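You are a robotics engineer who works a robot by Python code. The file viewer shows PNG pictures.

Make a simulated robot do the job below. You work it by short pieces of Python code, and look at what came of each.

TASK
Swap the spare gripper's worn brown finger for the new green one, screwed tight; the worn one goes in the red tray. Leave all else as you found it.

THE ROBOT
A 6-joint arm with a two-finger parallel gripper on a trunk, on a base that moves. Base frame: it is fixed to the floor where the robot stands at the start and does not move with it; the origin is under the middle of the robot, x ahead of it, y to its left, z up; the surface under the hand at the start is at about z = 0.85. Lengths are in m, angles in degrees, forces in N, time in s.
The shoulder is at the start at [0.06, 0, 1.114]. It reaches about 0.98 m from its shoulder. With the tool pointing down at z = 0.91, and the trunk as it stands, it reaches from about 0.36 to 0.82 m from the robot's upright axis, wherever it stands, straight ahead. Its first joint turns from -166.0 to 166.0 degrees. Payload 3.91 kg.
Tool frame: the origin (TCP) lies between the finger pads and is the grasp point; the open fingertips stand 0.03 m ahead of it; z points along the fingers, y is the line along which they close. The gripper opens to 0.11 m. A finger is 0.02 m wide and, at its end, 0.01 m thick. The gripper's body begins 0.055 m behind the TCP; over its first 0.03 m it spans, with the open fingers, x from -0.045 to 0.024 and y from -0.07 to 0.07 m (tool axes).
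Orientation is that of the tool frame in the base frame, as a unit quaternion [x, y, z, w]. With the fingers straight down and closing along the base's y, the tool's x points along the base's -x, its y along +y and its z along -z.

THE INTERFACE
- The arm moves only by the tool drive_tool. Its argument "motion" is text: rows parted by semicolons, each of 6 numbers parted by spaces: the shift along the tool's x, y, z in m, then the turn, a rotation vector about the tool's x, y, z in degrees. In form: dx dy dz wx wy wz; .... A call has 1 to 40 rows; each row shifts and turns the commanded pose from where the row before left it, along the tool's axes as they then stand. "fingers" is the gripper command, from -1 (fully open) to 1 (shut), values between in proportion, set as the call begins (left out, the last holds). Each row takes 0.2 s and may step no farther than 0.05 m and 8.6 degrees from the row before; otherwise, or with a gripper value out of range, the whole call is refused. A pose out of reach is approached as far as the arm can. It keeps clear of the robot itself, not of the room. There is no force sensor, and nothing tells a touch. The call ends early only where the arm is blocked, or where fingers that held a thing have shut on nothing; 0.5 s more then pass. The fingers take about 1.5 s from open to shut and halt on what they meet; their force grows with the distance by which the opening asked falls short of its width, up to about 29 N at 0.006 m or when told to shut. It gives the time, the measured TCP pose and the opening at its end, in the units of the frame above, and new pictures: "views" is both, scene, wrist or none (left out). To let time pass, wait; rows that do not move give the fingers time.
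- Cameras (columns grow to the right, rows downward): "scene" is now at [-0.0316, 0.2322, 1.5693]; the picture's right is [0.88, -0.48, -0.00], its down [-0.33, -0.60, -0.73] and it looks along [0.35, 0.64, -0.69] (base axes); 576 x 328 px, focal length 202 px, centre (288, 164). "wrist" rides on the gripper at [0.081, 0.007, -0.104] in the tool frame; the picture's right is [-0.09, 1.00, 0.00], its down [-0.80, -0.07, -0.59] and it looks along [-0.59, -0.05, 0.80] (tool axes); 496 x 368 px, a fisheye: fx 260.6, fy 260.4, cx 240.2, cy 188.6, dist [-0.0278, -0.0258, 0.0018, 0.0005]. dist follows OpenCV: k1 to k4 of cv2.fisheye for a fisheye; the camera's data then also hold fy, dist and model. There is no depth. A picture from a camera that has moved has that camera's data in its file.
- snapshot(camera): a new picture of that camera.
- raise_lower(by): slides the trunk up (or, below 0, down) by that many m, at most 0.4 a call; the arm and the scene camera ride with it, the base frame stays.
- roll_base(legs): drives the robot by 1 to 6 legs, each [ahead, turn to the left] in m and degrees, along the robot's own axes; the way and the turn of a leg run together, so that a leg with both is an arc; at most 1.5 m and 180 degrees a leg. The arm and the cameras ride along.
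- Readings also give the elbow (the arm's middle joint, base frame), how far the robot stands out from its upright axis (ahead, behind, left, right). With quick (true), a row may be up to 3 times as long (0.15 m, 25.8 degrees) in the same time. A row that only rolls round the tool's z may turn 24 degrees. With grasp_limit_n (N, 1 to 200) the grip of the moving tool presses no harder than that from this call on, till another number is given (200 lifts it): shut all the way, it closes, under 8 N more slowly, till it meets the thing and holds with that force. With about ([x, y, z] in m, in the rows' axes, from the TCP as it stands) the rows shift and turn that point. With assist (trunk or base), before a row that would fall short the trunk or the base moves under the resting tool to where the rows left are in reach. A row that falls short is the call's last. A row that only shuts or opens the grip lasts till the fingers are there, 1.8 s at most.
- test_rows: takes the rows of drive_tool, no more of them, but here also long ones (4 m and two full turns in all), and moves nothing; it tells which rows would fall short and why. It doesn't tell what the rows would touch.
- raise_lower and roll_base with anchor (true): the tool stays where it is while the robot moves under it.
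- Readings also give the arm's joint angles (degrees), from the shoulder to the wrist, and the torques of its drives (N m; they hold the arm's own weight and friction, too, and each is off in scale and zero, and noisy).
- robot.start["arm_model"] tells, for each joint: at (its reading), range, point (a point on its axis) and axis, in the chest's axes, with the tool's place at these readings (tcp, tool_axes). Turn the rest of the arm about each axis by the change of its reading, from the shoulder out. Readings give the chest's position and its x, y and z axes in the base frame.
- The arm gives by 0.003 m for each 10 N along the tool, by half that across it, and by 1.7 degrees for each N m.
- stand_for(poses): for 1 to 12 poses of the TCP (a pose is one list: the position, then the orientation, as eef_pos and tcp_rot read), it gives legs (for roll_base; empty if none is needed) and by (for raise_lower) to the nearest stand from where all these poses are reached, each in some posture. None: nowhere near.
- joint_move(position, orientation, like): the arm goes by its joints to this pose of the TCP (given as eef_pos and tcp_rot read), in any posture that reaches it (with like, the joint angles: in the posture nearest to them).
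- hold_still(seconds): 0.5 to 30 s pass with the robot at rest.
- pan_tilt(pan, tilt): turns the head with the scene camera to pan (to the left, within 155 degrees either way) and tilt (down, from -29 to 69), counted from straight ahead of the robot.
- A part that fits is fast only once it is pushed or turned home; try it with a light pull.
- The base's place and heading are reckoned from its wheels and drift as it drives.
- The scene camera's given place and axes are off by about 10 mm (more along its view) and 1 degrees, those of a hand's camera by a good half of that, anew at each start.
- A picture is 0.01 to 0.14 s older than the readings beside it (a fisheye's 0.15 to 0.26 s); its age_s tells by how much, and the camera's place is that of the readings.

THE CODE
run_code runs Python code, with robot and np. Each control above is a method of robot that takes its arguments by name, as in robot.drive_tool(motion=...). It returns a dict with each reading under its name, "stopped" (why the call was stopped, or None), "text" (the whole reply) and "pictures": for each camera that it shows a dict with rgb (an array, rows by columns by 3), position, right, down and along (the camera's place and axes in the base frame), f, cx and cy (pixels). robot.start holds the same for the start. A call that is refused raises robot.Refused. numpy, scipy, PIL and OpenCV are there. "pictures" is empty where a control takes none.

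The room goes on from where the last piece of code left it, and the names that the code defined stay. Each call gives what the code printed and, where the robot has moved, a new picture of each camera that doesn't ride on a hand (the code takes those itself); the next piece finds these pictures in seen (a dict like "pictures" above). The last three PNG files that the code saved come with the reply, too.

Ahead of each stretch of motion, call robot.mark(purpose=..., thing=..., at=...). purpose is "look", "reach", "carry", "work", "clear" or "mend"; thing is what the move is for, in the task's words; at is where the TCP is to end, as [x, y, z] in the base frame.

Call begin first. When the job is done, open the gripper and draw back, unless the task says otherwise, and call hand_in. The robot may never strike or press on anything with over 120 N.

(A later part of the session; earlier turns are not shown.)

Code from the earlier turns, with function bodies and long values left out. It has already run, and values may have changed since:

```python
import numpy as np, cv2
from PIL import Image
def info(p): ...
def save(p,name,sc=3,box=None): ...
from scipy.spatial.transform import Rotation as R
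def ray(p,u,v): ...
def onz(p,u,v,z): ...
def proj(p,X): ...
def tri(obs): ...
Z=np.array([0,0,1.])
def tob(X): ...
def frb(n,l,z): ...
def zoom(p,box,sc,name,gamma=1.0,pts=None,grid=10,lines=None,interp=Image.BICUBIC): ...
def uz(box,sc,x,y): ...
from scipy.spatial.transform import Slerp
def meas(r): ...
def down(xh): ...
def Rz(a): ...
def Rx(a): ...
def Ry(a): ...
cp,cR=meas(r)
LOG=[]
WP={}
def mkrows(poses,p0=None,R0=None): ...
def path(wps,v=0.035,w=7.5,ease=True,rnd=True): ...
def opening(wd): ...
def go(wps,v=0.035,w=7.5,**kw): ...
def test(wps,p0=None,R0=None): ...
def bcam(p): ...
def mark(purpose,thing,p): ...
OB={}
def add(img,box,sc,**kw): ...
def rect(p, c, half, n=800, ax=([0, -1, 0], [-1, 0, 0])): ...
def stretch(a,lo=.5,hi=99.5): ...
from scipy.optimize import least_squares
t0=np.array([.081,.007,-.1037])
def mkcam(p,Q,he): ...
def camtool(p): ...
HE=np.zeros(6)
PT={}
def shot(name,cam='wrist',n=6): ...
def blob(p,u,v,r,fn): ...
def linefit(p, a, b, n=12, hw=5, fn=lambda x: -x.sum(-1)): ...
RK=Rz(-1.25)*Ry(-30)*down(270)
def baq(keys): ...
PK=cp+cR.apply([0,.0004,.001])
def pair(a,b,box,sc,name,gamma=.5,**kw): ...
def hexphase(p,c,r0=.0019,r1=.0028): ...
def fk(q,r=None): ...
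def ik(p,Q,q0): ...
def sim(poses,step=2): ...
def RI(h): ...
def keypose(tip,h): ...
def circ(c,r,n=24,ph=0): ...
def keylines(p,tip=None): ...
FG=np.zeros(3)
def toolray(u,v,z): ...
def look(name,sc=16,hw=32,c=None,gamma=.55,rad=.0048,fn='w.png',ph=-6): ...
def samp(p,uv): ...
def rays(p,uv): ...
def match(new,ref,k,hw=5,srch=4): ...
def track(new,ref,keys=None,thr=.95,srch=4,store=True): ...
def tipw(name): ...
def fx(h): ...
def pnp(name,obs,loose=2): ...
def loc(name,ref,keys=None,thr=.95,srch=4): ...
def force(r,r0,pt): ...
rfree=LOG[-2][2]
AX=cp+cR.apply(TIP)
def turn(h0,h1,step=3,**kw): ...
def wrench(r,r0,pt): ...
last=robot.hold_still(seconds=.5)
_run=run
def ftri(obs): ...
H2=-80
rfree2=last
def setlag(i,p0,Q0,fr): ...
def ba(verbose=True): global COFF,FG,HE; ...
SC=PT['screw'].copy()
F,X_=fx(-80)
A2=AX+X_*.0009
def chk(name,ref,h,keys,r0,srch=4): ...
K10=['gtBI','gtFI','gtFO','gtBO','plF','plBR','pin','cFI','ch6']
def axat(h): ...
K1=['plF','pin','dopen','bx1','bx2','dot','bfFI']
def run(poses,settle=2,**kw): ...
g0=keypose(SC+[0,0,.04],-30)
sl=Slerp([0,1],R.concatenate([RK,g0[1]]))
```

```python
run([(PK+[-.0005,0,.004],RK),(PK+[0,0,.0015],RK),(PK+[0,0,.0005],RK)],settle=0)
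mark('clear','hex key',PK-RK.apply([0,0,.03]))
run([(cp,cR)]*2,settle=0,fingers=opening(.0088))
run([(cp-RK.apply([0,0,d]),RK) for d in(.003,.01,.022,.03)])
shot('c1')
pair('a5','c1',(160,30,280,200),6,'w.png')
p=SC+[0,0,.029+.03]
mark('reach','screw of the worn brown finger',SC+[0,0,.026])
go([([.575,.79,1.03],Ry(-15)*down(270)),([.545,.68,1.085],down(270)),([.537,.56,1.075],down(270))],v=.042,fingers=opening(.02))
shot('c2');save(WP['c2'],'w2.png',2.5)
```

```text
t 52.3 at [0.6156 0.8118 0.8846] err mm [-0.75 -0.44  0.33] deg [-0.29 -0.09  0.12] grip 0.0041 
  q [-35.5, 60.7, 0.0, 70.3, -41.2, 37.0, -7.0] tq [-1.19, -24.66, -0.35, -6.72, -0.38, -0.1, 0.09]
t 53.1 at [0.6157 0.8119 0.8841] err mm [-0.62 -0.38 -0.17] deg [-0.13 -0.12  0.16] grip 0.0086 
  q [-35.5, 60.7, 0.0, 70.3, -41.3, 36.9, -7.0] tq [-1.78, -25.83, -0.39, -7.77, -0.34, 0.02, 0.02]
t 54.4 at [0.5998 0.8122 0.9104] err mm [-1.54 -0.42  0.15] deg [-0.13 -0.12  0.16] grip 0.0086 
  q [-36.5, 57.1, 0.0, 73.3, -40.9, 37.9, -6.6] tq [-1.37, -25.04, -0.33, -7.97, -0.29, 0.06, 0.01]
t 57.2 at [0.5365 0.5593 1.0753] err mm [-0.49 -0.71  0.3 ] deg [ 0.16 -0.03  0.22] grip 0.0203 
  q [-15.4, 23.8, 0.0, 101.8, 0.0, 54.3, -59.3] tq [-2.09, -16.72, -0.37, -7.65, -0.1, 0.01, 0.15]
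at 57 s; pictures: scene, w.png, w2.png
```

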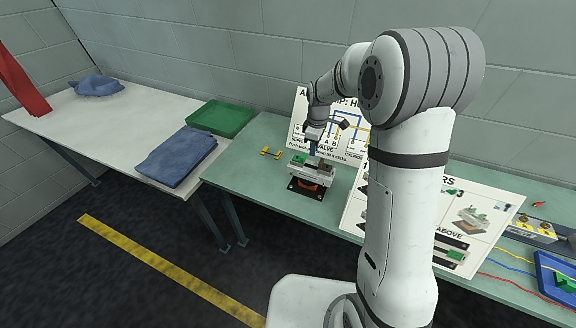

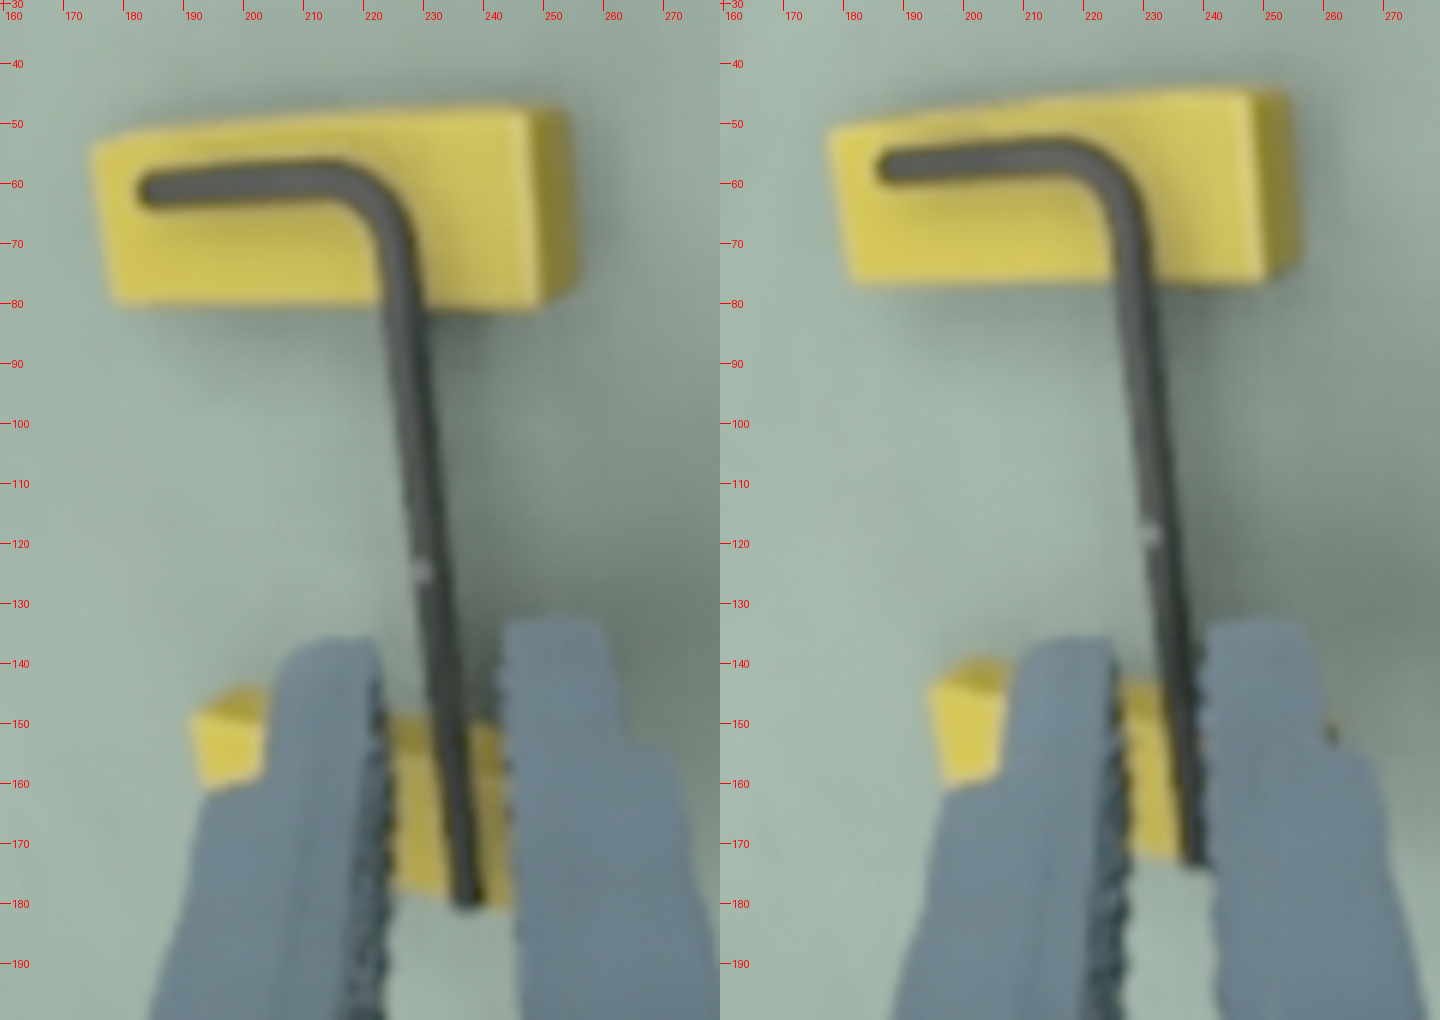

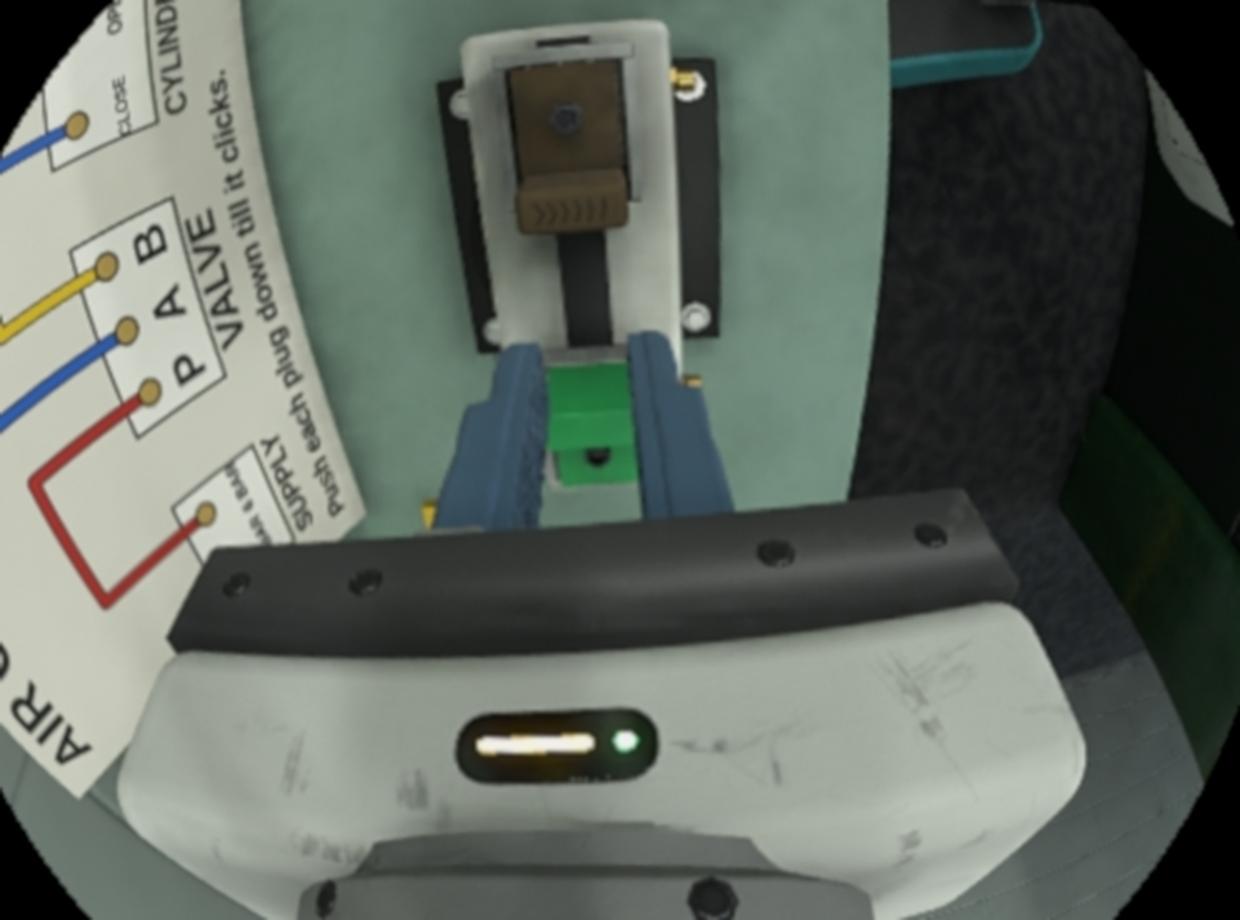

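```python
s=shot('s3','scene');P,Q=WP['c2']['T']
cam=t0+HE[:3]
pts=[P+Q.apply(x) for x in([0,.01,.029],cam,[.024,.07,-.055],[-.024,.07,-.055],[.024,-.07,-.055])]
u,v=proj(s,P)[0].astype(int)
lines=[proj(s,[P+Q.apply([x,.009,z]) for z in(-.10,-.12,-.14,-.16,-.18)]) for x in(.06,.08,.10,.12)]+[proj(s,[P+Q.apply([x,.009,z]) for x in(.06,.12)]) for z in(-.10,-.12,-.14,-.16,-.18)]
zoom(s,(u-25,v-50,u+50,v+20),14,'w.png',.7,pts=proj(s,pts),lines=lines)
o=track('c2','a2',['screw','plF','plL','plBR','plBL','bfFO','bfBO','bfFI','bfBI','ch6'],thr=.9)
o=track('c2','a1',['screwg'],thr=.85)
baq(['c2','screw','screwg','ch6','bfFI','bfBI']);SC=PT['screw'].copy()
print(hexphase(WP['c2'],SC))
Image.fromarray(np.hstack([stretch(rect(WP[i],SC,.008,600)) for i in('a2','c2')])).save('w2.png')
```

```text
screw [-0.7  0.9] 0.729 | plF [-1.   0.1] 0.893 | plL [-0.7  0.4] 0.995 | plBR [-0.1 -0.1] 0.946 | plBL [-0.4 -0.1] 0.936 | bfFO [-1.   0.4] 0.989 | bfBO [-1.6  0.8] 0.958 | bfFI [-1.3  0.7] 0.953 | bfBI [-0.9  0.2] 0.971 | ch6 [-1.1  0.4] 0.898 | 
screwg [-0.8  0.9] 0.863 | 
he [ -3.7604   1.5389 -15.7191] [-0.8343 -0.1586  0.2629] sd [0.2462 0.2587 0.4814] [0.0668 0.067  0.0782] cost 119.20716927363954 637 fg [-0.2004  0.8911 -0.9512] [0.1585 0.1641 0.6174]
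c2 lag 0.15 -cmd [-0.91 -0.53 -0.17] [ 0.07 -0.08  0.16] -cam [-0.38 -0.34  0.14] [ 0.02  0.04 -0.01] -eef [-0.42  0.18 -0.47]
screw [0.537  0.4992 0.992 ] [0.3 0.2 0.5] {'a0': (-0.3, 0.1), 'a1': (-0.0, -0.1), 'a2': (0.1, -0.0), 'b0': (0.0, -0.1), 'b9': (0.1, -0.2), 'b1': (-0.2, 0.0)}
screwg [0.5389 0.6236 0.9922] [0.4 0.6 0.9] {'a0': (0.1, 0.2), 'a1': (0.1, 0.1), 'c2': (-0.0, -0.3)}
bfFI [0.5213 0.5174 0.9865] [0.3 0.3 0.5] {'a0': (-0.5, 0.4), 'a1': (0.2, 0.5), 'a2': (0.4, -0.4), 'b0': (-0.2, -0.9), 'b1': (0.4, -1.2), 'b9': (-0.6, 0.7), 'c2': (0.3, -0.2)}
bfBI [0.5536 0.5172 0.9864] [0.3 0.3 0.6] {'a1': (-0.9, -0.3), 'a2': (0.2, 0.2), 'c2': (-0.0, 0.2)}
ch6 [0.5284 0.5249 1.0138] [0.3 0.3 0.4] {'b10': (0.0, 0.4), 'a2': (-0.3, 0.0), 'b0': (-0.1, 0.4), 'b9': (0.3, -0.2)}
[[1.9  0.2  2.1 ]
 [2.08 0.3  0.9 ]
 [2.26 0.36 0.3 ]
 [2.44 0.35 0.3 ]
 [2.62 0.27 0.9 ]
 [2.8  0.22 0.9 ]]
at 57 s; pictures: w.png, w2.png
```

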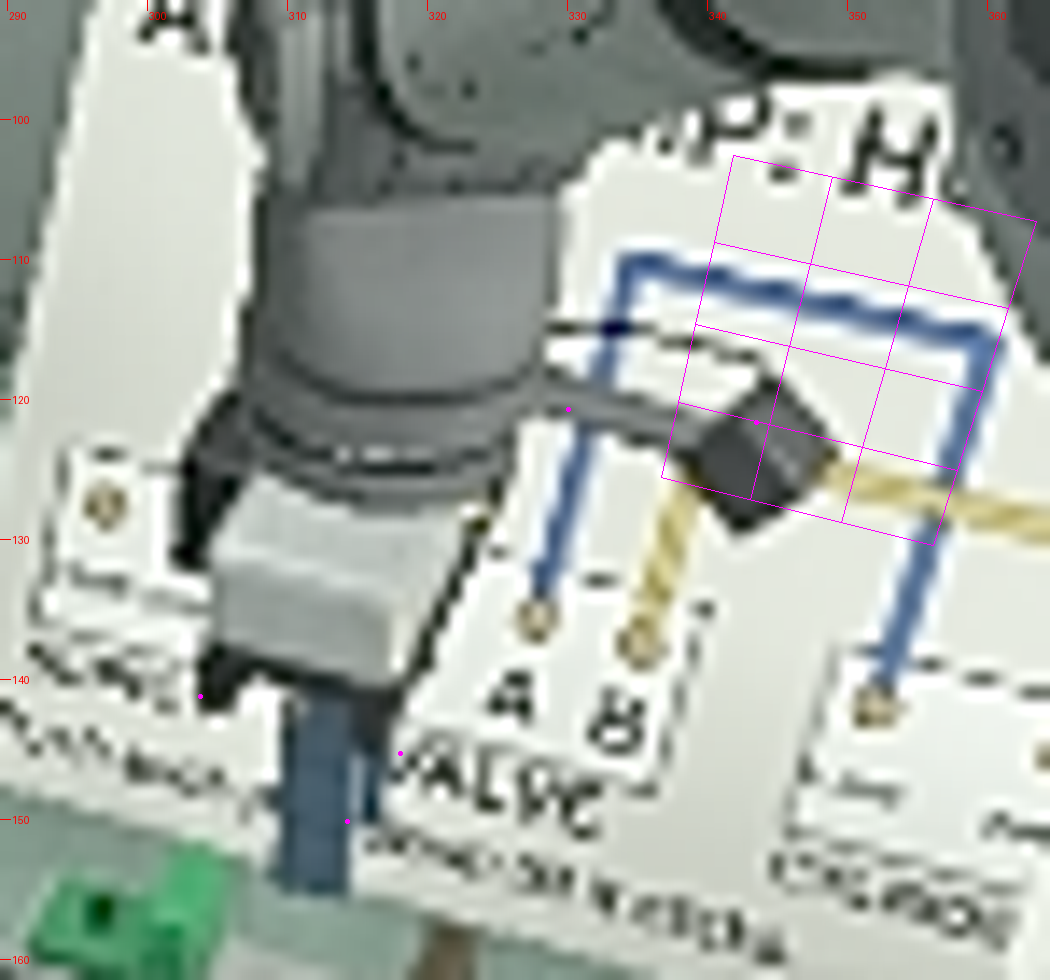

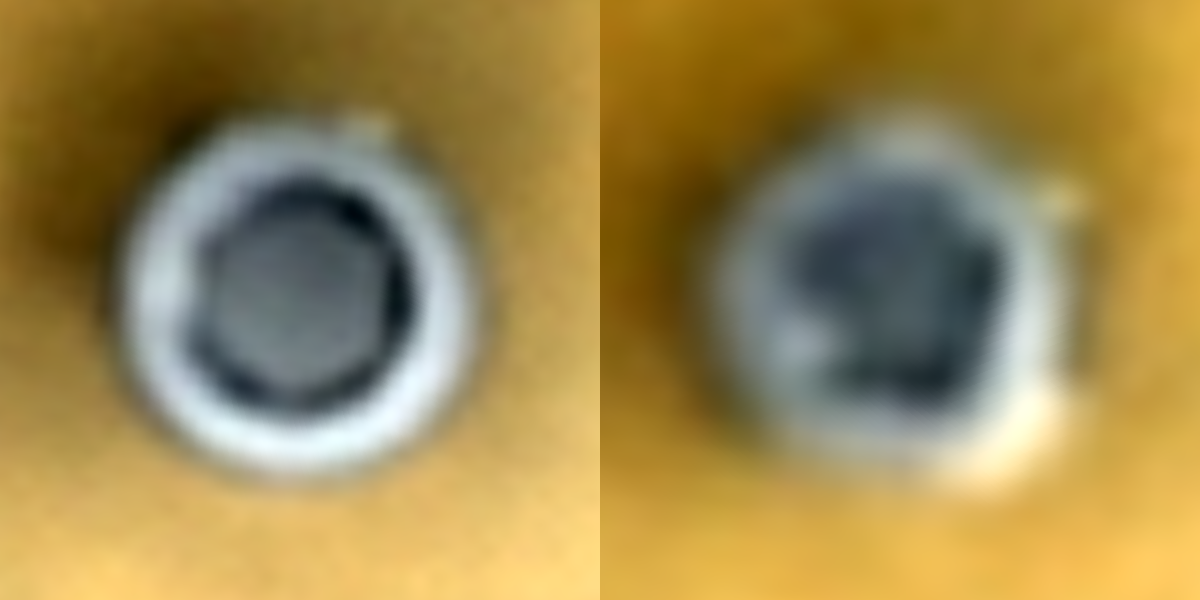

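```python
OFF=.004;FT=.029
def gp(c,h): Q=down(h);return (np.array(c)-Q.apply([-OFF,0,FT]),Q)   # c = point between the fingertip ends
G=SC+[.0007,.0004,-.0037]
mark('reach','screw of the worn brown finger',gp(G,270)[0])
go([gp(G+[0,.003,.045],270),gp(G+[0,0,.025],270),gp(G+[0,0,.007],270)],v=.025,fingers=opening(.0135))
def vchk(name,ref,keys,c=None,fn='w.png',srch=4,thr=.9):
    shot(name);loc(name,ref,keys,thr=thr,srch=srch);p=WP[name];P,Q=p['T'];c=SC if c is None else c
    print('grip point - screw',np.round((P+Q.apply([-OFF,0,FT])-c)*1e3,2))
    zoom(p,(180,95,290,205),9,fn,.55,pts=proj(p,[PT[k] for k in PT]),lines=[proj(p,circ(c,.0048))])
KV=['plF','plBR','bfFO','bfBO','p1b','pin','boltR']
shot('c3');save(WP['c3'],'w2.png',2.5)
zoom(WP['c3'],(130,60,340,215),6,'w.png',.55,pts=proj(WP['c3'],[PT[k] for k in PT]),lines=[proj(WP['c3'],circ(SC,.0048))])
```

```text
t 58.9 at [0.5366 0.495  1.0246] err mm [-1.07 -0.59  0.29] deg [ 0.16 -0.03  0.22] grip 0.0132 
  q [-8.9, 24.5, 0.0, 110.1, 0.1, 45.3, -65.8] tq [-1.82, -16.55, -0.34, -6.65, -0.02, 0.03, 0.15]
at 59 s; pictures: scene, w2.png, w.png
```

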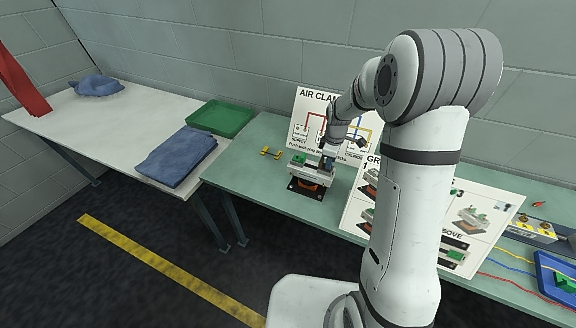

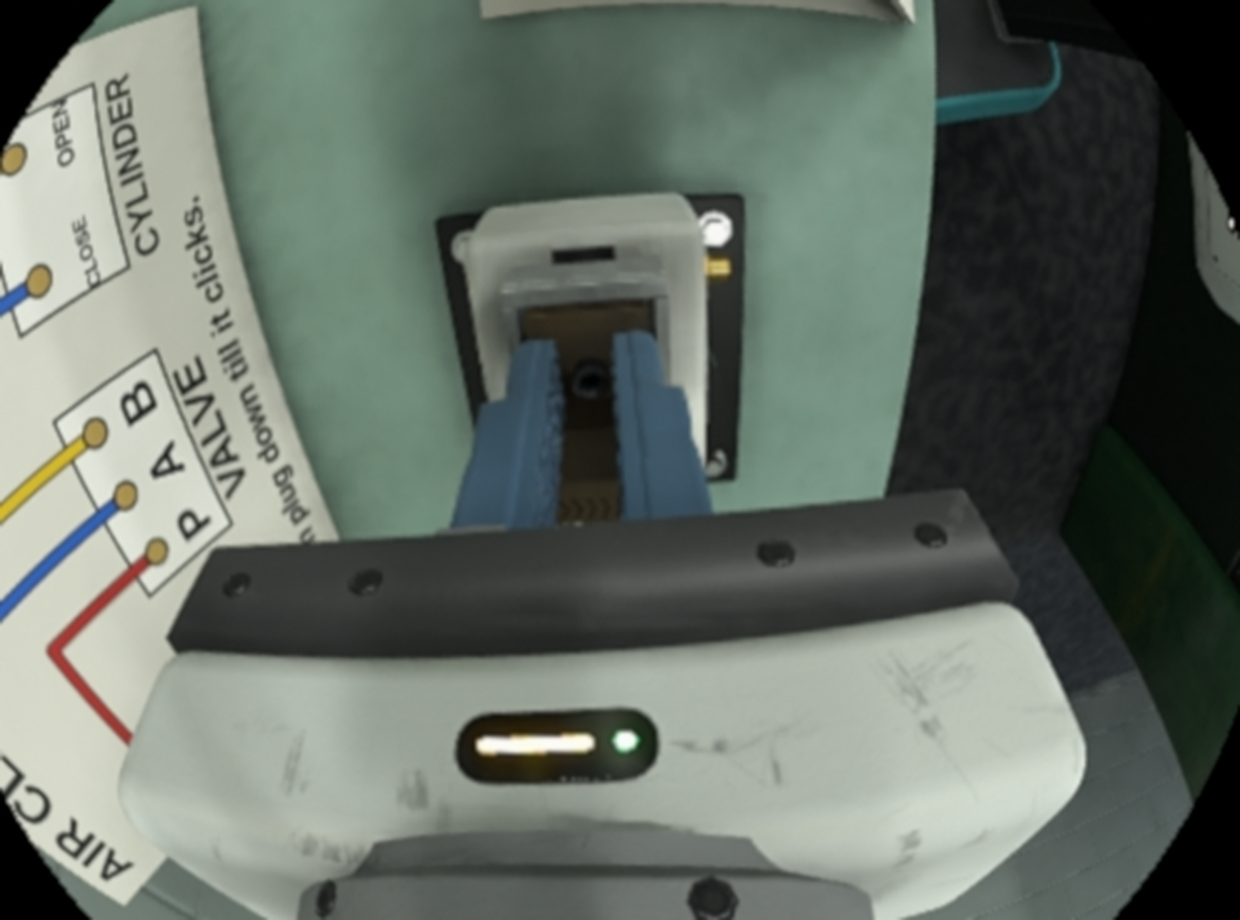

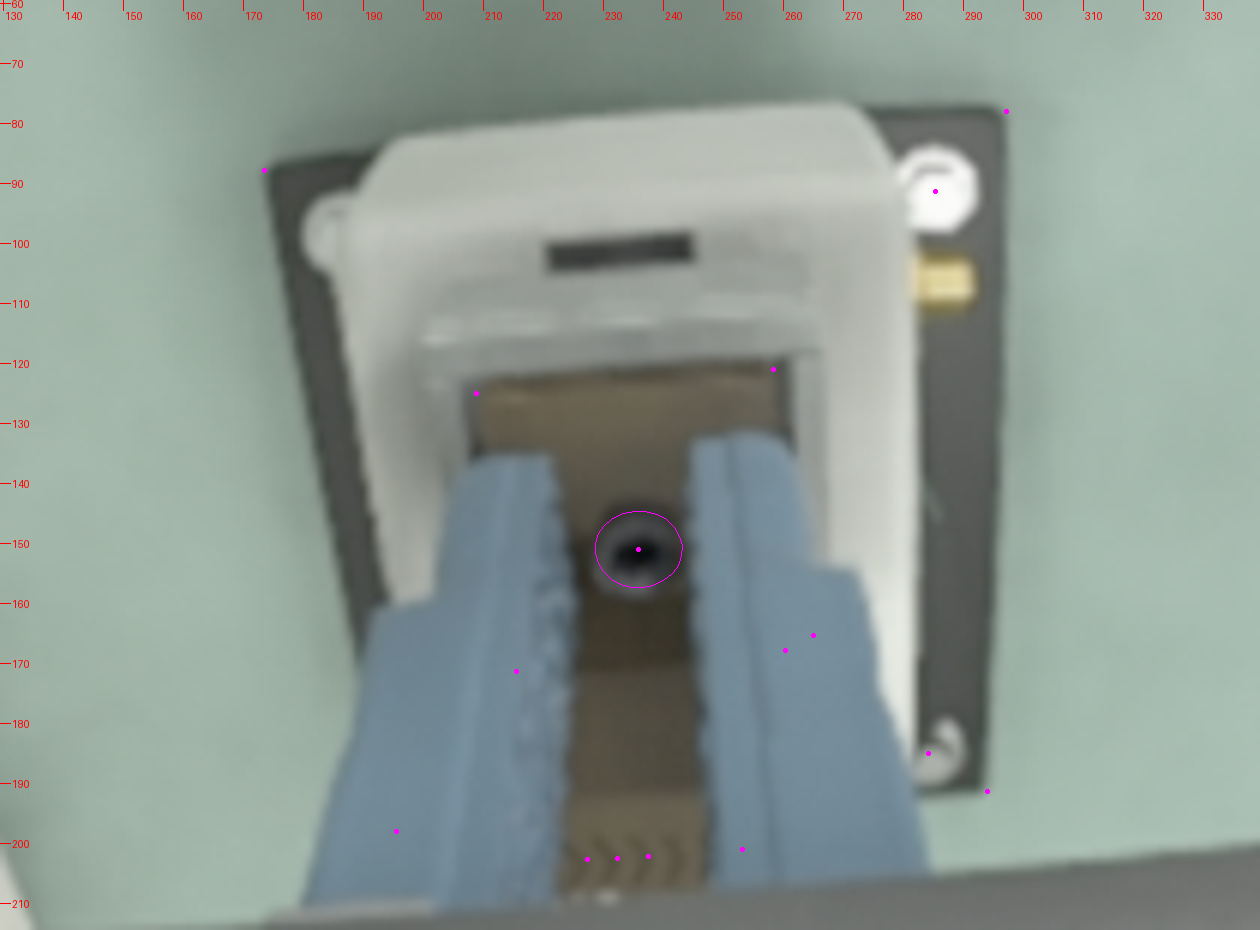

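```python
add('c3',(130,60),6,plF=(1009,110),plBR=(263,172),plL=(986,796),ch2=(621,866),ch3=(652,864),bfFO=(774,374),bfBO=(478,396))
OB['screw2']={'c3':(235.5,152.3),'c2':tuple(proj(WP['c2'],SC)[0]),'b9':OB['screw']['b9']}
baq(['c3','screw','screw2','ch6','bfFI','bfBI','bfFO','bfBO']);SC=PT['screw'].copy();FT=.03+FG[2]
P,Q=WP['c3']['T'];e=P+Q.apply([-OFF,0,FT])-SC;print(e*1e3,FT)
G=cp+cR.apply([-OFF,0,FT])-e*[1,1,1]+[0,0,-.0037];print(G)
run([gp(G+[0,0,z],270) for z in(.0045,.002,0)]);r0=last
shot('c4')
run([gp(G,270)],settle=1,fingers=1)
shot('c5');print(wrench(last,r0,SC)[0])
pair('c4','c5',(195,110,275,210),9,'w.png')
```

```text
he [ -3.8011   1.5926 -15.5231] [-0.8181 -0.1594  0.2695] sd [0.2424 0.2522 0.4597] [0.0643 0.0654 0.0763] cost 125.06925427712548 676 fg [-0.2059  0.872  -0.834 ] [0.1582 0.1626 0.6024]
c3 lag 0.15 -cmd [-0.24 -0.71 -0.33] [ 0.02 -0.05  0.17] -cam [-0.21  0.08 -0.08] [ 0.05  0.02 -0.01] -eef [ 0.83 -0.12 -0.62]
screw [0.5369 0.4993 0.9923] [0.3 0.2 0.5] {'a0': (-0.3, 0.1), 'a1': (-0.0, -0.1), 'a2': (0.1, -0.0), 'b0': (0.1, -0.1), 'b9': (0.1, -0.2), 'b1': (-0.2, 0.0)}
bfFO [0.5206 0.4815 0.9866] [0.3 0.3 0.5] {'a0': (-0.5, 0.1), 'a1': (-1.7, 0.5), 'a2': (0.4, 0.3), 'c2': (0.1, -0.0), 'c3': (0.2, 0.1)}
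bfBO [0.5527 0.4809 0.9869] [0.3 0.3 0.5] {'a0': (-0.4, 0.0), 'a1': (-0.1, -0.1), 'a2': (-0.4, 0.2), 'b0': (0.1, 0.0), 'b10': (-0.3, -0.3), 'b9': (-0.8, 0.5), 'c2': (0.7, -0.3), 'c3': (-0.1, 0.2)}
bfFI [0.5213 0.5174 0.9867] [0.3 0.3 0.5] {'a0': (-0.5, 0.4), 'a1': (0.2, 0.5), 'a2': (0.4, -0.5), 'b0': (-0.3, -0.9), 'b1': (0.3, -1.2), 'b9': (-0.6, 0.7), 'c2': (0.4, -0.1)}
bfBI [0.5535 0.5173 0.9865] [0.3 0.3 0.6] {'a1': (-0.8, -0.3), 'a2': (0.1, 0.2), 'c2': (0.0, 0.3)}
ch6 [0.5283 0.5249 1.014 ] [0.3 0.3 0.4] {'b10': (0.0, 0.4), 'a2': (-0.2, 0.1), 'b0': (-0.1, 0.4), 'b9': (0.4, -0.2)}
screw2 [0.5371 0.4993 0.9921] [0.3 0.3 0.6] {'c3': (0.4, -0.3), 'c2': (-0.2, 0.0), 'b9': (0.1, -0.3)}
[ 0.588  -0.3726  2.5676] 0.02916595906542112
[0.5371 0.5    0.9889]
t 60.0 at [0.5357 0.4957 1.0176] err mm [-1.39 -0.28 -0.44] deg [0.09 0.06 0.22] grip 0.0133 
  q [-9.0, 25.0, 0.0, 110.4, 0.1, 44.5, -65.7] tq [-1.63, -15.8, -0.38, -7.03, -0.02, -0.02, 0.06]
t 60.8 at [0.5362 0.4957 1.0177] err mm [-0.86 -0.27 -0.34] deg [ 0.16 -0.03  0.22] grip 0.0086 
  q [-9.0, 25.0, 0.0, 110.3, 0.0, 44.5, -65.6] tq [-1.91, -15.9, -0.28, -5.83, 0.17, 0.21, 0.01]
[ 1.8094 -0.0531 -0.0673 -0.0077]
at 61 s; pictures: scene, w.png
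```

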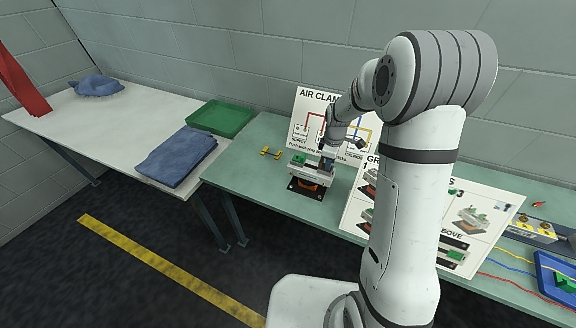

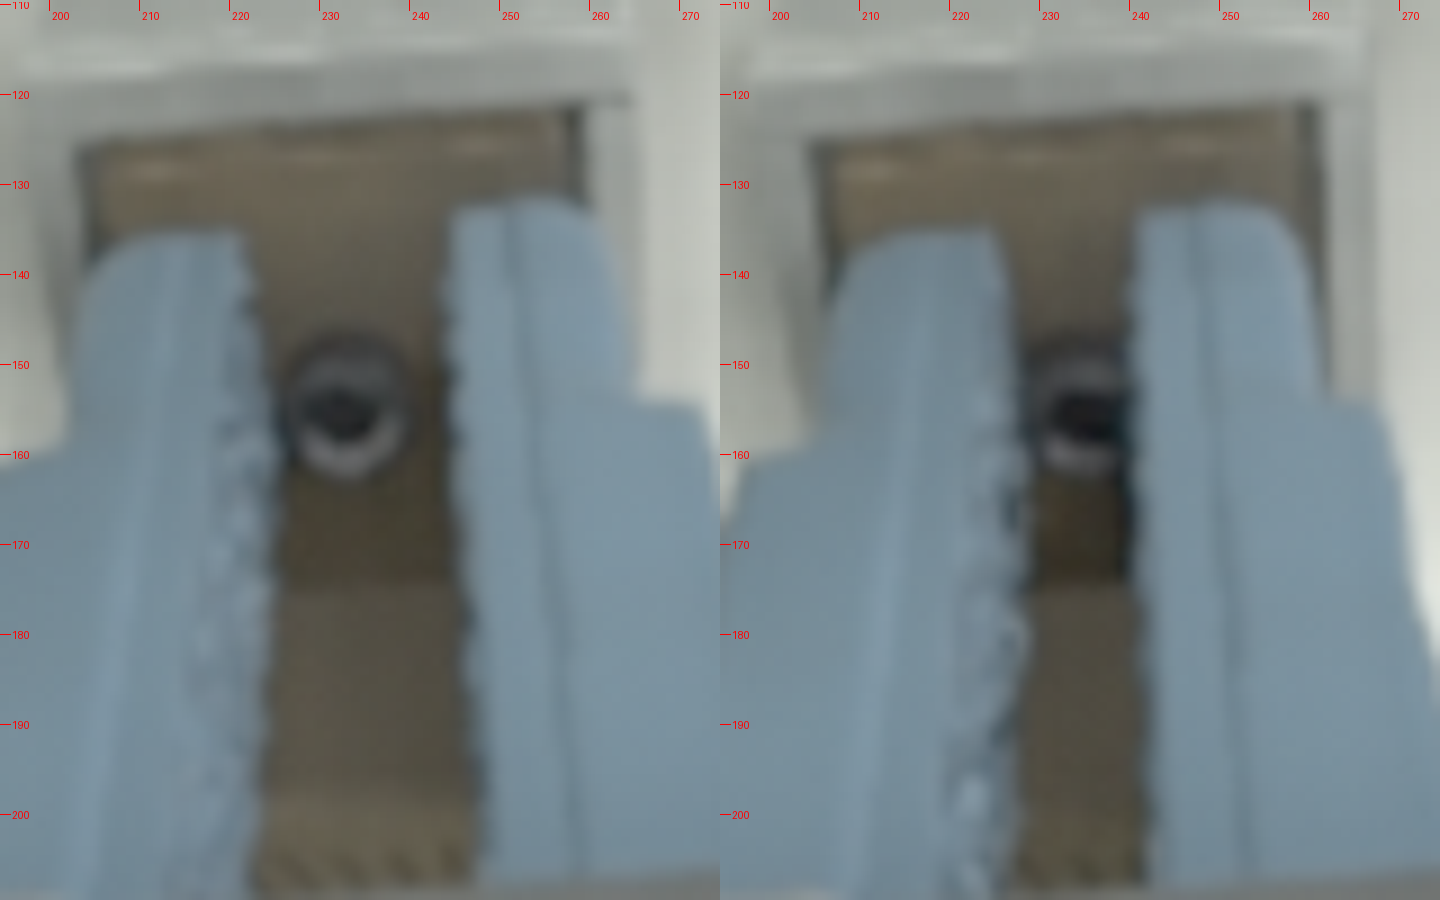

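```python
def spin(c,h0,h1,step=20,settle=0,quiet=False,**kw):
    global cp,cR,last
    n=int(np.ceil(abs(h1-h0)/step));d=-(h1-h0)/n
    r=robot.drive_tool(motion='; '.join(['0 0 0 0 0 %.5f'%d]*n+['0 0 0 0 0 0']*settle),about=[-OFF,0,0],**kw);last=r
    cp,cR=gp(c,h1);p,Q=meas(r);LOG.append((cp.copy(),cR,r))
    if r['stopped']: print('STOPPED',r['text'])
    if not quiet: print('t',r['clock'],'spin err mm',np.round((p-cp)*1e3,2),'deg',np.round((Q*cR.inv()).as_rotvec(degrees=True),2),'grip',r['gripper_width'],'q7',r['joint angles'][6],'tq',r['joint torques'],'F',np.round(wrench(r,r0,SC)[0],2))
    return r
G=G+[.0008,0,0]
mark('work','screw of the worn brown finger',gp(G,360)[0])
run([gp(G,270)],settle=0)
spin(G,270,358,15,settle=2)
shot('c6');zoom(WP['c6'],(150,100,320,215),7,'w.png',.55,pts=proj(WP['c6'],[PT[k] for k in PT]),lines=[proj(WP['c6'],circ(SC,.0048))])
```

```text
t 61.2 at [0.5362 0.4957 1.0177] err mm [-1.66 -0.27 -0.34] deg [ 0.16 -0.03  0.22] grip 0.0086 
  q [-9.0, 25.1, 0.0, 110.3, 0.0, 44.5, -65.6] tq [-1.76, -15.35, -0.24, -6.71, -0.15, 0.12, 0.14]
t 62.9 spin err mm [-1.86  0.28  0.26] deg [-0.02  0.47  0.06] grip 0.0086 q7 -153.6 tq [-1.31, -16.27, -0.14, -7.6, 0.02, -0.66, 0.03] F [-2.13 -0.63  0.09  0.  ]
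at 63 s; pictures: scene, w.png
```

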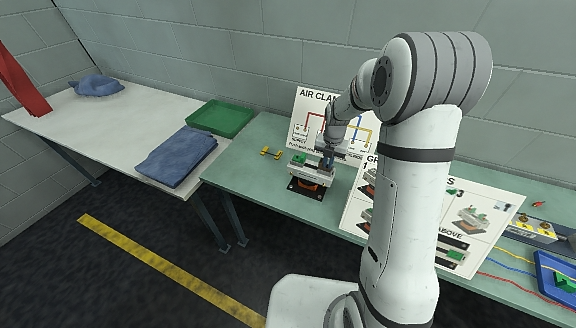

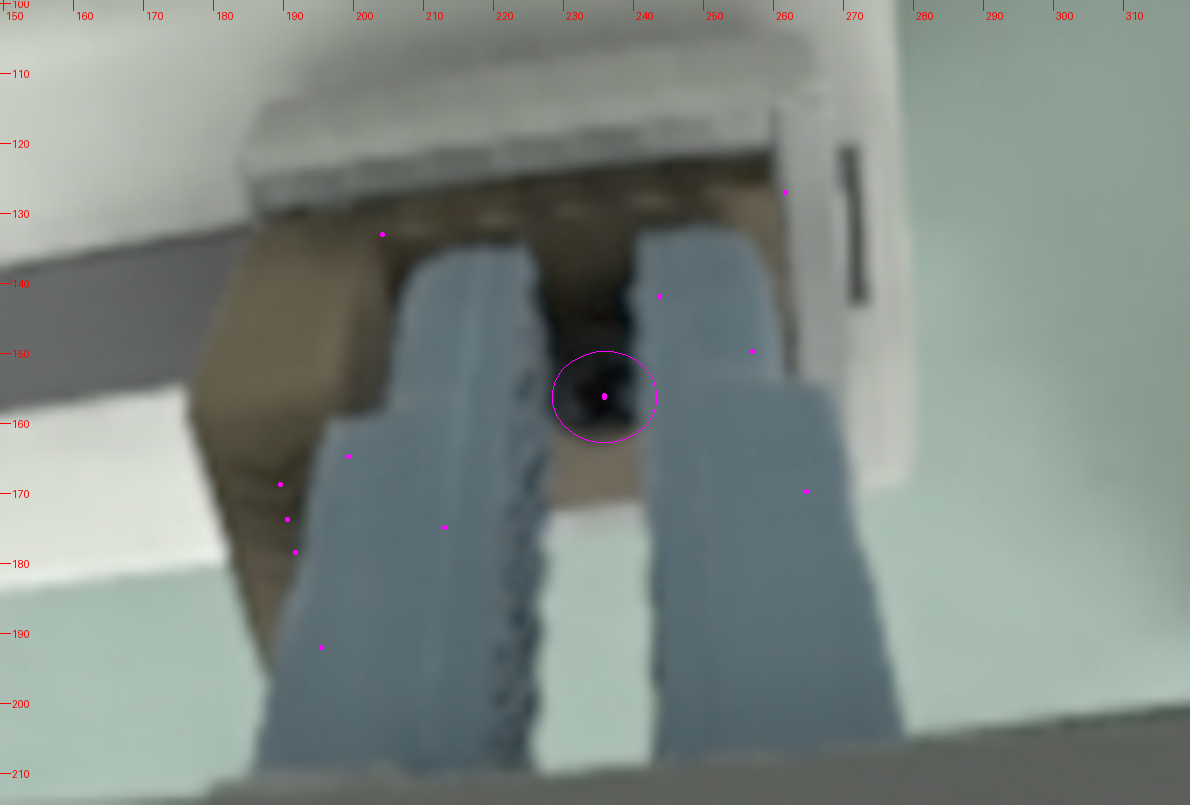

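```python
def runab(seq,settle=0,quiet=True,**kw):
    # seq: list of (grip point, heading); rows about the grip point
    global cp,cR,last
    c=cp+cR.apply([-OFF,0,FT]);Q=cR;rows=[]
    for c1,h in seq:
        Q1=down(h);d=Q.inv().apply(np.array(c1)-c);d[np.abs(d)<1e-7]=0;w_=(Q.inv()*Q1).as_rotvec(degrees=True);w_[np.abs(w_)<1e-6]=0
        rows.append(' '.join('%.6f'%x for x in np.r_[d,w_]));c,Q=np.array(c1),Q1
    r=robot.drive_tool(motion='; '.join(rows+['0 0 0 0 0 0']*settle),about=[-OFF,0,0],**kw);last=r
    cp,cR=gp(*seq[-1]);p,Q=meas(r);LOG.append((cp.copy(),cR,r))
    if r['stopped']: print('STOPPED',r['text']);raise RuntimeError('stopped')
    if not quiet: print('t',r['clock'],'err mm',np.round((p-cp)*1e3,1),'deg',np.round((Q*cR.inv()).as_rotvec(degrees=True),2),'grip',r['gripper_width'],'tq7',r['joint torques'][6],'F',np.round(wrench(r,r0,SC)[0],2))
    return r
def back(c0,c1,h0,h1,settle=2,w=.0125):
    runab([(c0,h0)],fingers=opening(w))
    s_=np.sign(h1-h0);m=(np.array(c0)+c1)/2+[0,-.0009,.0015]
    runab([(m,h) for h in np.linspace(h0+8*s_,h1-8*s_,int(np.ceil((abs(h1-h0)-16)/23))+1)]+[(c1,h1)],settle=settle)
def stroke(c0,c1,h0,h1,step=22):
    runab([(c0,h0)],fingers=1,quiet=False)
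    s_=np.sign(h1-h0);m=(np.array(c0)+c1)/2
    return runab([(m,h) for h in np.linspace(h0+8*s_,h1-8*s_,int(np.ceil((abs(h1-h0)-16)/step))+1)]+[(c1,h1)],quiet=False)
def strip(names,box=(215,130,255,180),sc=10,fn='w.png',gamma=.5,lines=None):
    ims=[zoom(WP[n],box,sc,None,gamma,lines=lines(WP[n]) if lines else None) for n in names];im=Image.new('RGB',(ims[0].width*len(ims),ims[0].height))
    for i,a in enumerate(ims): im.paste(a,(i*a.width,0))
    im.save(fn)
G0=G+[-.0004,0,0];dz=np.array([0,0,.0004])
mark('work','screw of the worn brown finger',gp(G0+2*dz,364)[0])
back(G,G0,358,176);shot('d0')
stroke(G0,G0+dz,176,364);back(G0+dz,G0+dz,364,176);shot('d1')
stroke(G0+dz,G0+2*dz,176,364);back(G0+2*dz,G0+2*dz,364,176);shot('d2')
G=G0+2*dz
strip(['d0','d1','d2'],(195,110,275,190),7)
```

```text
t 66.8 err mm [-0.5 -1.3 -0.2] deg [-0.03 -0.11 -0.03] grip 0.0089 tq7 0.05 F [0.16 0.3  0.27 0.02]
t 69.6 err mm [-0.4 -1.3 -0.5] deg [-0.23  0.04 -0.09] grip 0.0087 tq7 0.12 F [-0.29  1.04 -2.77  0.06]
t 74.4 err mm [ 0.1 -0.7 -0.2] deg [0.16 0.2  0.08] grip 0.0082 tq7 0.04 F [ 0.14  0.27 -1.19  0.01]
t 76.8 err mm [-1.7  0.4  2. ] deg [-0.02 -0.11  0.02] grip 0.0083 tq7 0.09 F [0.58 1.2  0.43 0.07]
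at 80 s; pictures: scene, w.png
```

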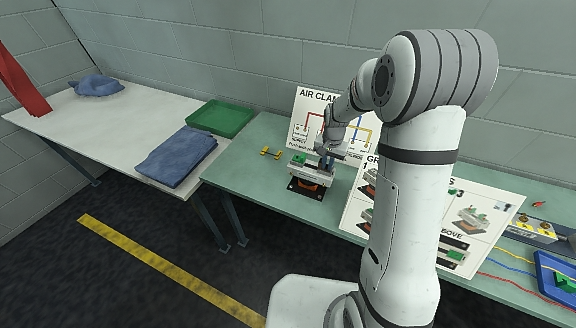

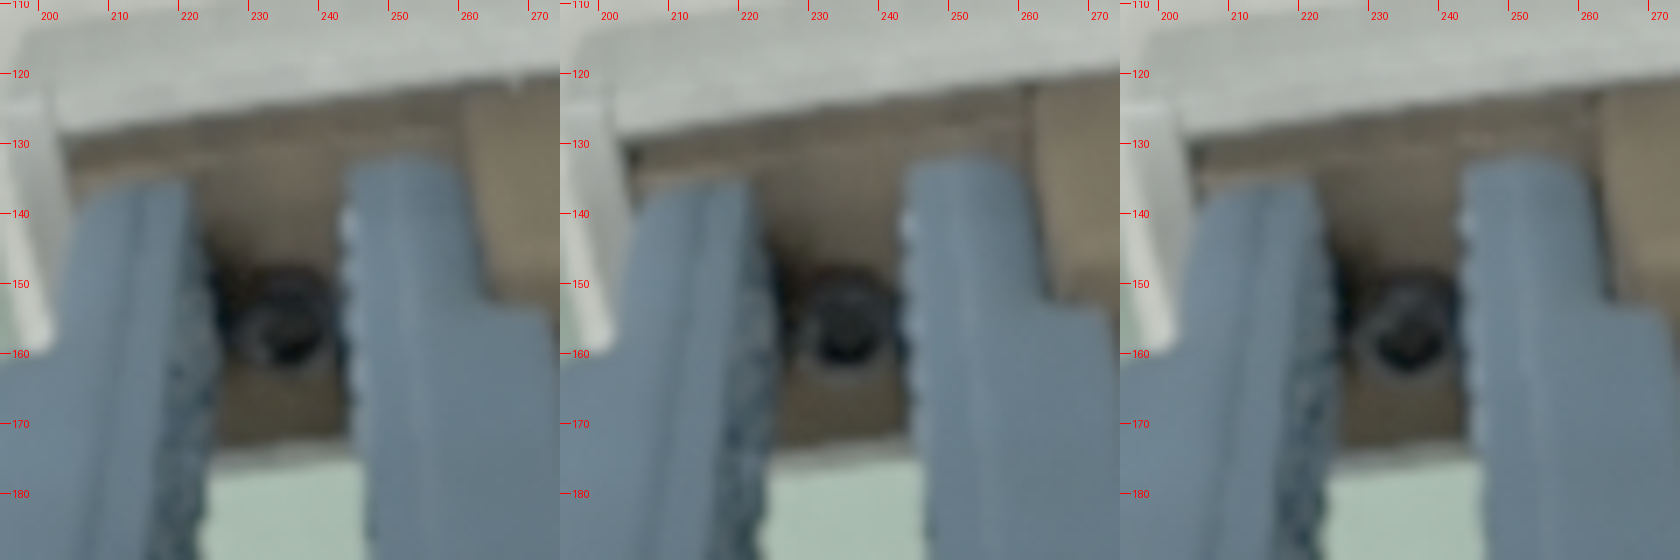

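```python
def shiftof(a,b,box,sr=5):
    # displacement of patch (box in picture a) in picture b
    g=np.stack(np.meshgrid(np.arange(box[0],box[2]),np.arange(box[1],box[3])),-1).reshape(-1,2).astype(float)
    t=samp(WP[a],g)**.6;t-=t.mean(0);t/=np.linalg.norm(t)
    def res(s_):
        x=samp(WP[b],g+s_)**.6;x-=x.mean(0);return (x/np.linalg.norm(x)-t).ravel()
    best=min((np.sum(res(np.array([i,j]))**2),i,j) for i in range(-sr,sr+1) for j in range(-sr,sr+1))
    s_=least_squares(res,np.array(best[1:],float)+.01);return s_.x,1-s_.cost
def rise(a,b):
    h,c1=shiftof(a,b,(228,152,242,167));s1,c2=shiftof(a,b,(188,105,215,127));s2,c3=shiftof(a,b,(227,174,243,182))
    print(b,'head',np.round(h,2),round(c1,2),'carriage',np.round(s1,2),round(c2,2),'rise mm',round((h[1]-s1[1])/.74,2))
for n in('d1','d2'):rise('d0',n)
mark('work','screw of the worn brown finger',gp(G+4*dz,364)[0])
G=G+[0,.0002,0]
for i in range(3,7):
    stroke(G,G+dz,176,364);G=G+dz;back(G,G,364,176,settle=2 if i%2==0 else 0)
    if i%2==0: shot('d%d'%i);rise('d0','d%d'%i)
strip(['d2','d4','d6'],(195,110,275,190),7)
```

```text
d1 head [-0.8   0.35] 0.92 carriage [-0.05  0.24] 0.99 rise mm 0.15
d2 head [-0.59  1.16] 0.89 carriage [0.58 0.24] 0.98 rise mm 1.24
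t 80.8 err mm [-1.1 -1.3  1.1] deg [ 0.    0.   -0.14] grip 0.0087 tq7 0.05 F [ 0.53 -0.37 -0.63  0.01]
t 83.2 err mm [-0.5  0.5 -0.8] deg [0.   0.   0.38] grip 0.0087 tq7 0.08 F [ 3.39 -1.3  -0.83 -0.02]
t 87.0 err mm [-0.5 -0.5 -0.3] deg [ 0.09 -0.14  0.2 ] grip 0.0083 tq7 0.06 F [ 0.23  0.62  0.22 -0.01]
t 89.4 err mm [ 0.5 -0.   0.1] deg [-0.15 -0.21  0.38] grip 0.0083 tq7 0.1 F [ 1.63 -1.94  0.59  0.01]
d4 head [-1.69  0.18] 0.91 carriage [-0.19 -0.94] 0.99 rise mm 1.51
t 93.0 err mm [-0.8 -0.3  0.9] deg [0.   0.   0.08] grip 0.0087 tq7 0.1 F [ 0.42 -0.67 -1.04 -0.01]
t 95.5 err mm [-1.  -1.3  1. ] deg [0.02 0.11 0.02] grip 0.0088 tq7 0.14 F [0.29 0.19 0.43 0.06]
t 99.6 err mm [-0.4  0.9  0.5] deg [-0.11  0.03 -0.03] grip 0.0087 tq7 0.09 F [-0.24 -0.63 -2.35  0.02]
t 102.0 err mm [-0.4 -1.6 -0.1] deg [-0.11  0.02  0.02] grip 0.0087 tq7 0.12 F [ 0.23 -1.59 -5.18  0.05]
d6 head [-1.85  1.39] 0.86 carriage [-0.36 -0.77] 0.98 rise mm 2.92
at 106 s; pictures: scene, w.png
```

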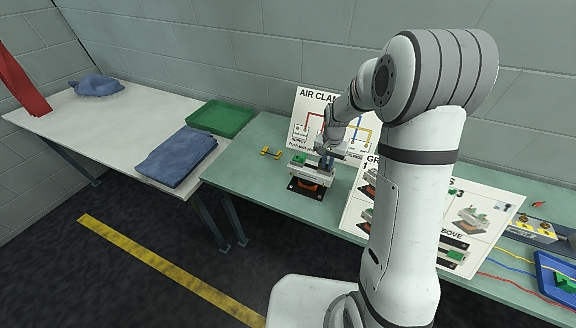

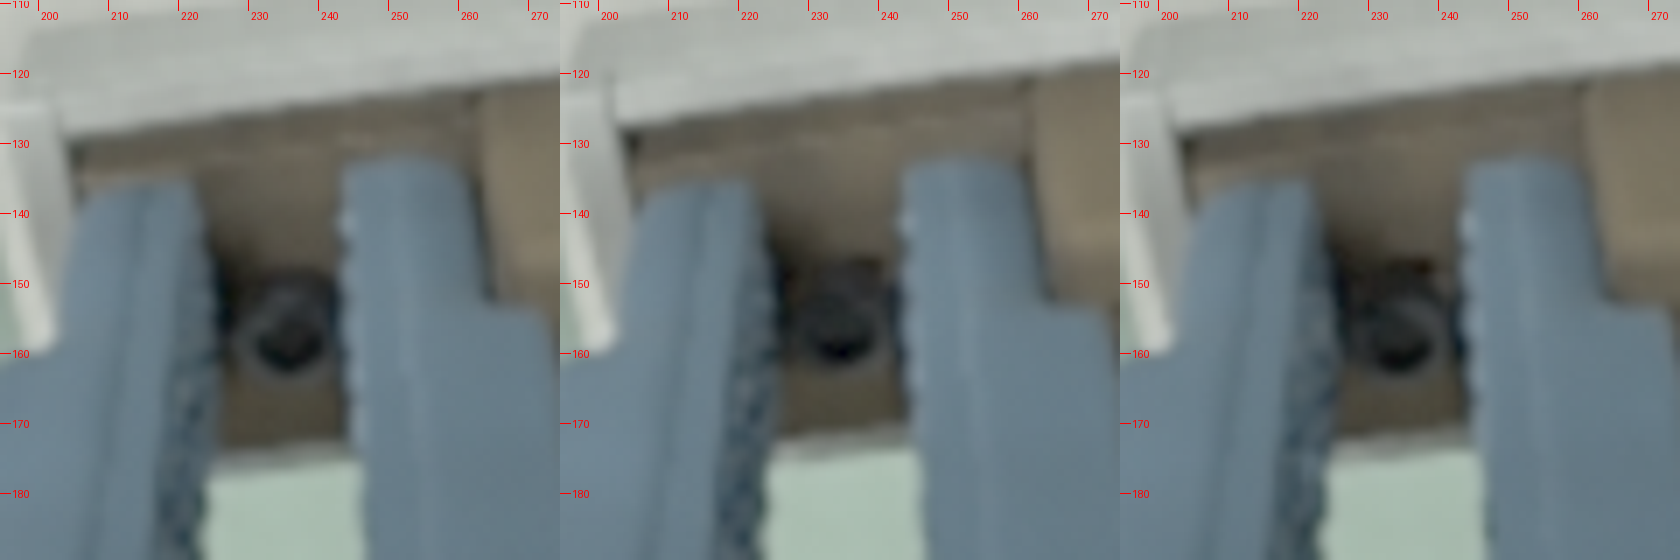

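```python
mark('work','screw of the worn brown finger',gp(G+2*dz,364)[0])
stroke(G,G+dz,176,364);G=G+dz;back(G,G,364,176,settle=0)
stroke(G,G+dz,176,360);G=G+dz
def pulltest(tag):
    runab([(G,360)],settle=1);shot(tag+'a')
    runab([(G+Z*.001,360),(G+Z*.0022,360)],settle=2,quiet=False);shot(tag+'b')
    print('scene shift',shiftof(tag+'a',tag+'b',(175,108,280,128),3))
    strip([tag+'a',tag+'b'],(170,100,290,200),7)
pulltest('e8')
```

```text
t 106.3 err mm [-1.2 -0.3 -0.2] deg [-0.03 -0.11  0.2 ] grip 0.0091 tq7 0.11 F [ 0.49 -1.3  -0.67  0.01]
t 108.7 err mm [-0.8 -0.7 -0.7] deg [-0.11  0.02  0.02] grip 0.009 tq7 0.14 F [0.62 0.98 0.43 0.09]
t 112.4 err mm [-1.3 -0.9  0.8] deg [-0.2   0.16  0.31] grip 0.0087 tq7 0.05 F [-0.42  0.04  0.76  0.04]
t 114.8 err mm [-0.1 -0.2  0.7] deg [-0.16 -0.2   0.38] grip 0.0086 tq7 0.09 F [ 3.86 -0.51 -0.01  0.  ]
t 116.1 err mm [-0.1 -0.3 -1.5] deg [-0.02 -0.11  0.27] grip 0.0086 tq7 0.1 F [ 2.62  0.69 -4.45  0.02]
scene shift (array([-0.0777, -0.0076]), np.float64(0.9988506589057603))
at 116 s; pictures: scene, w.png
```

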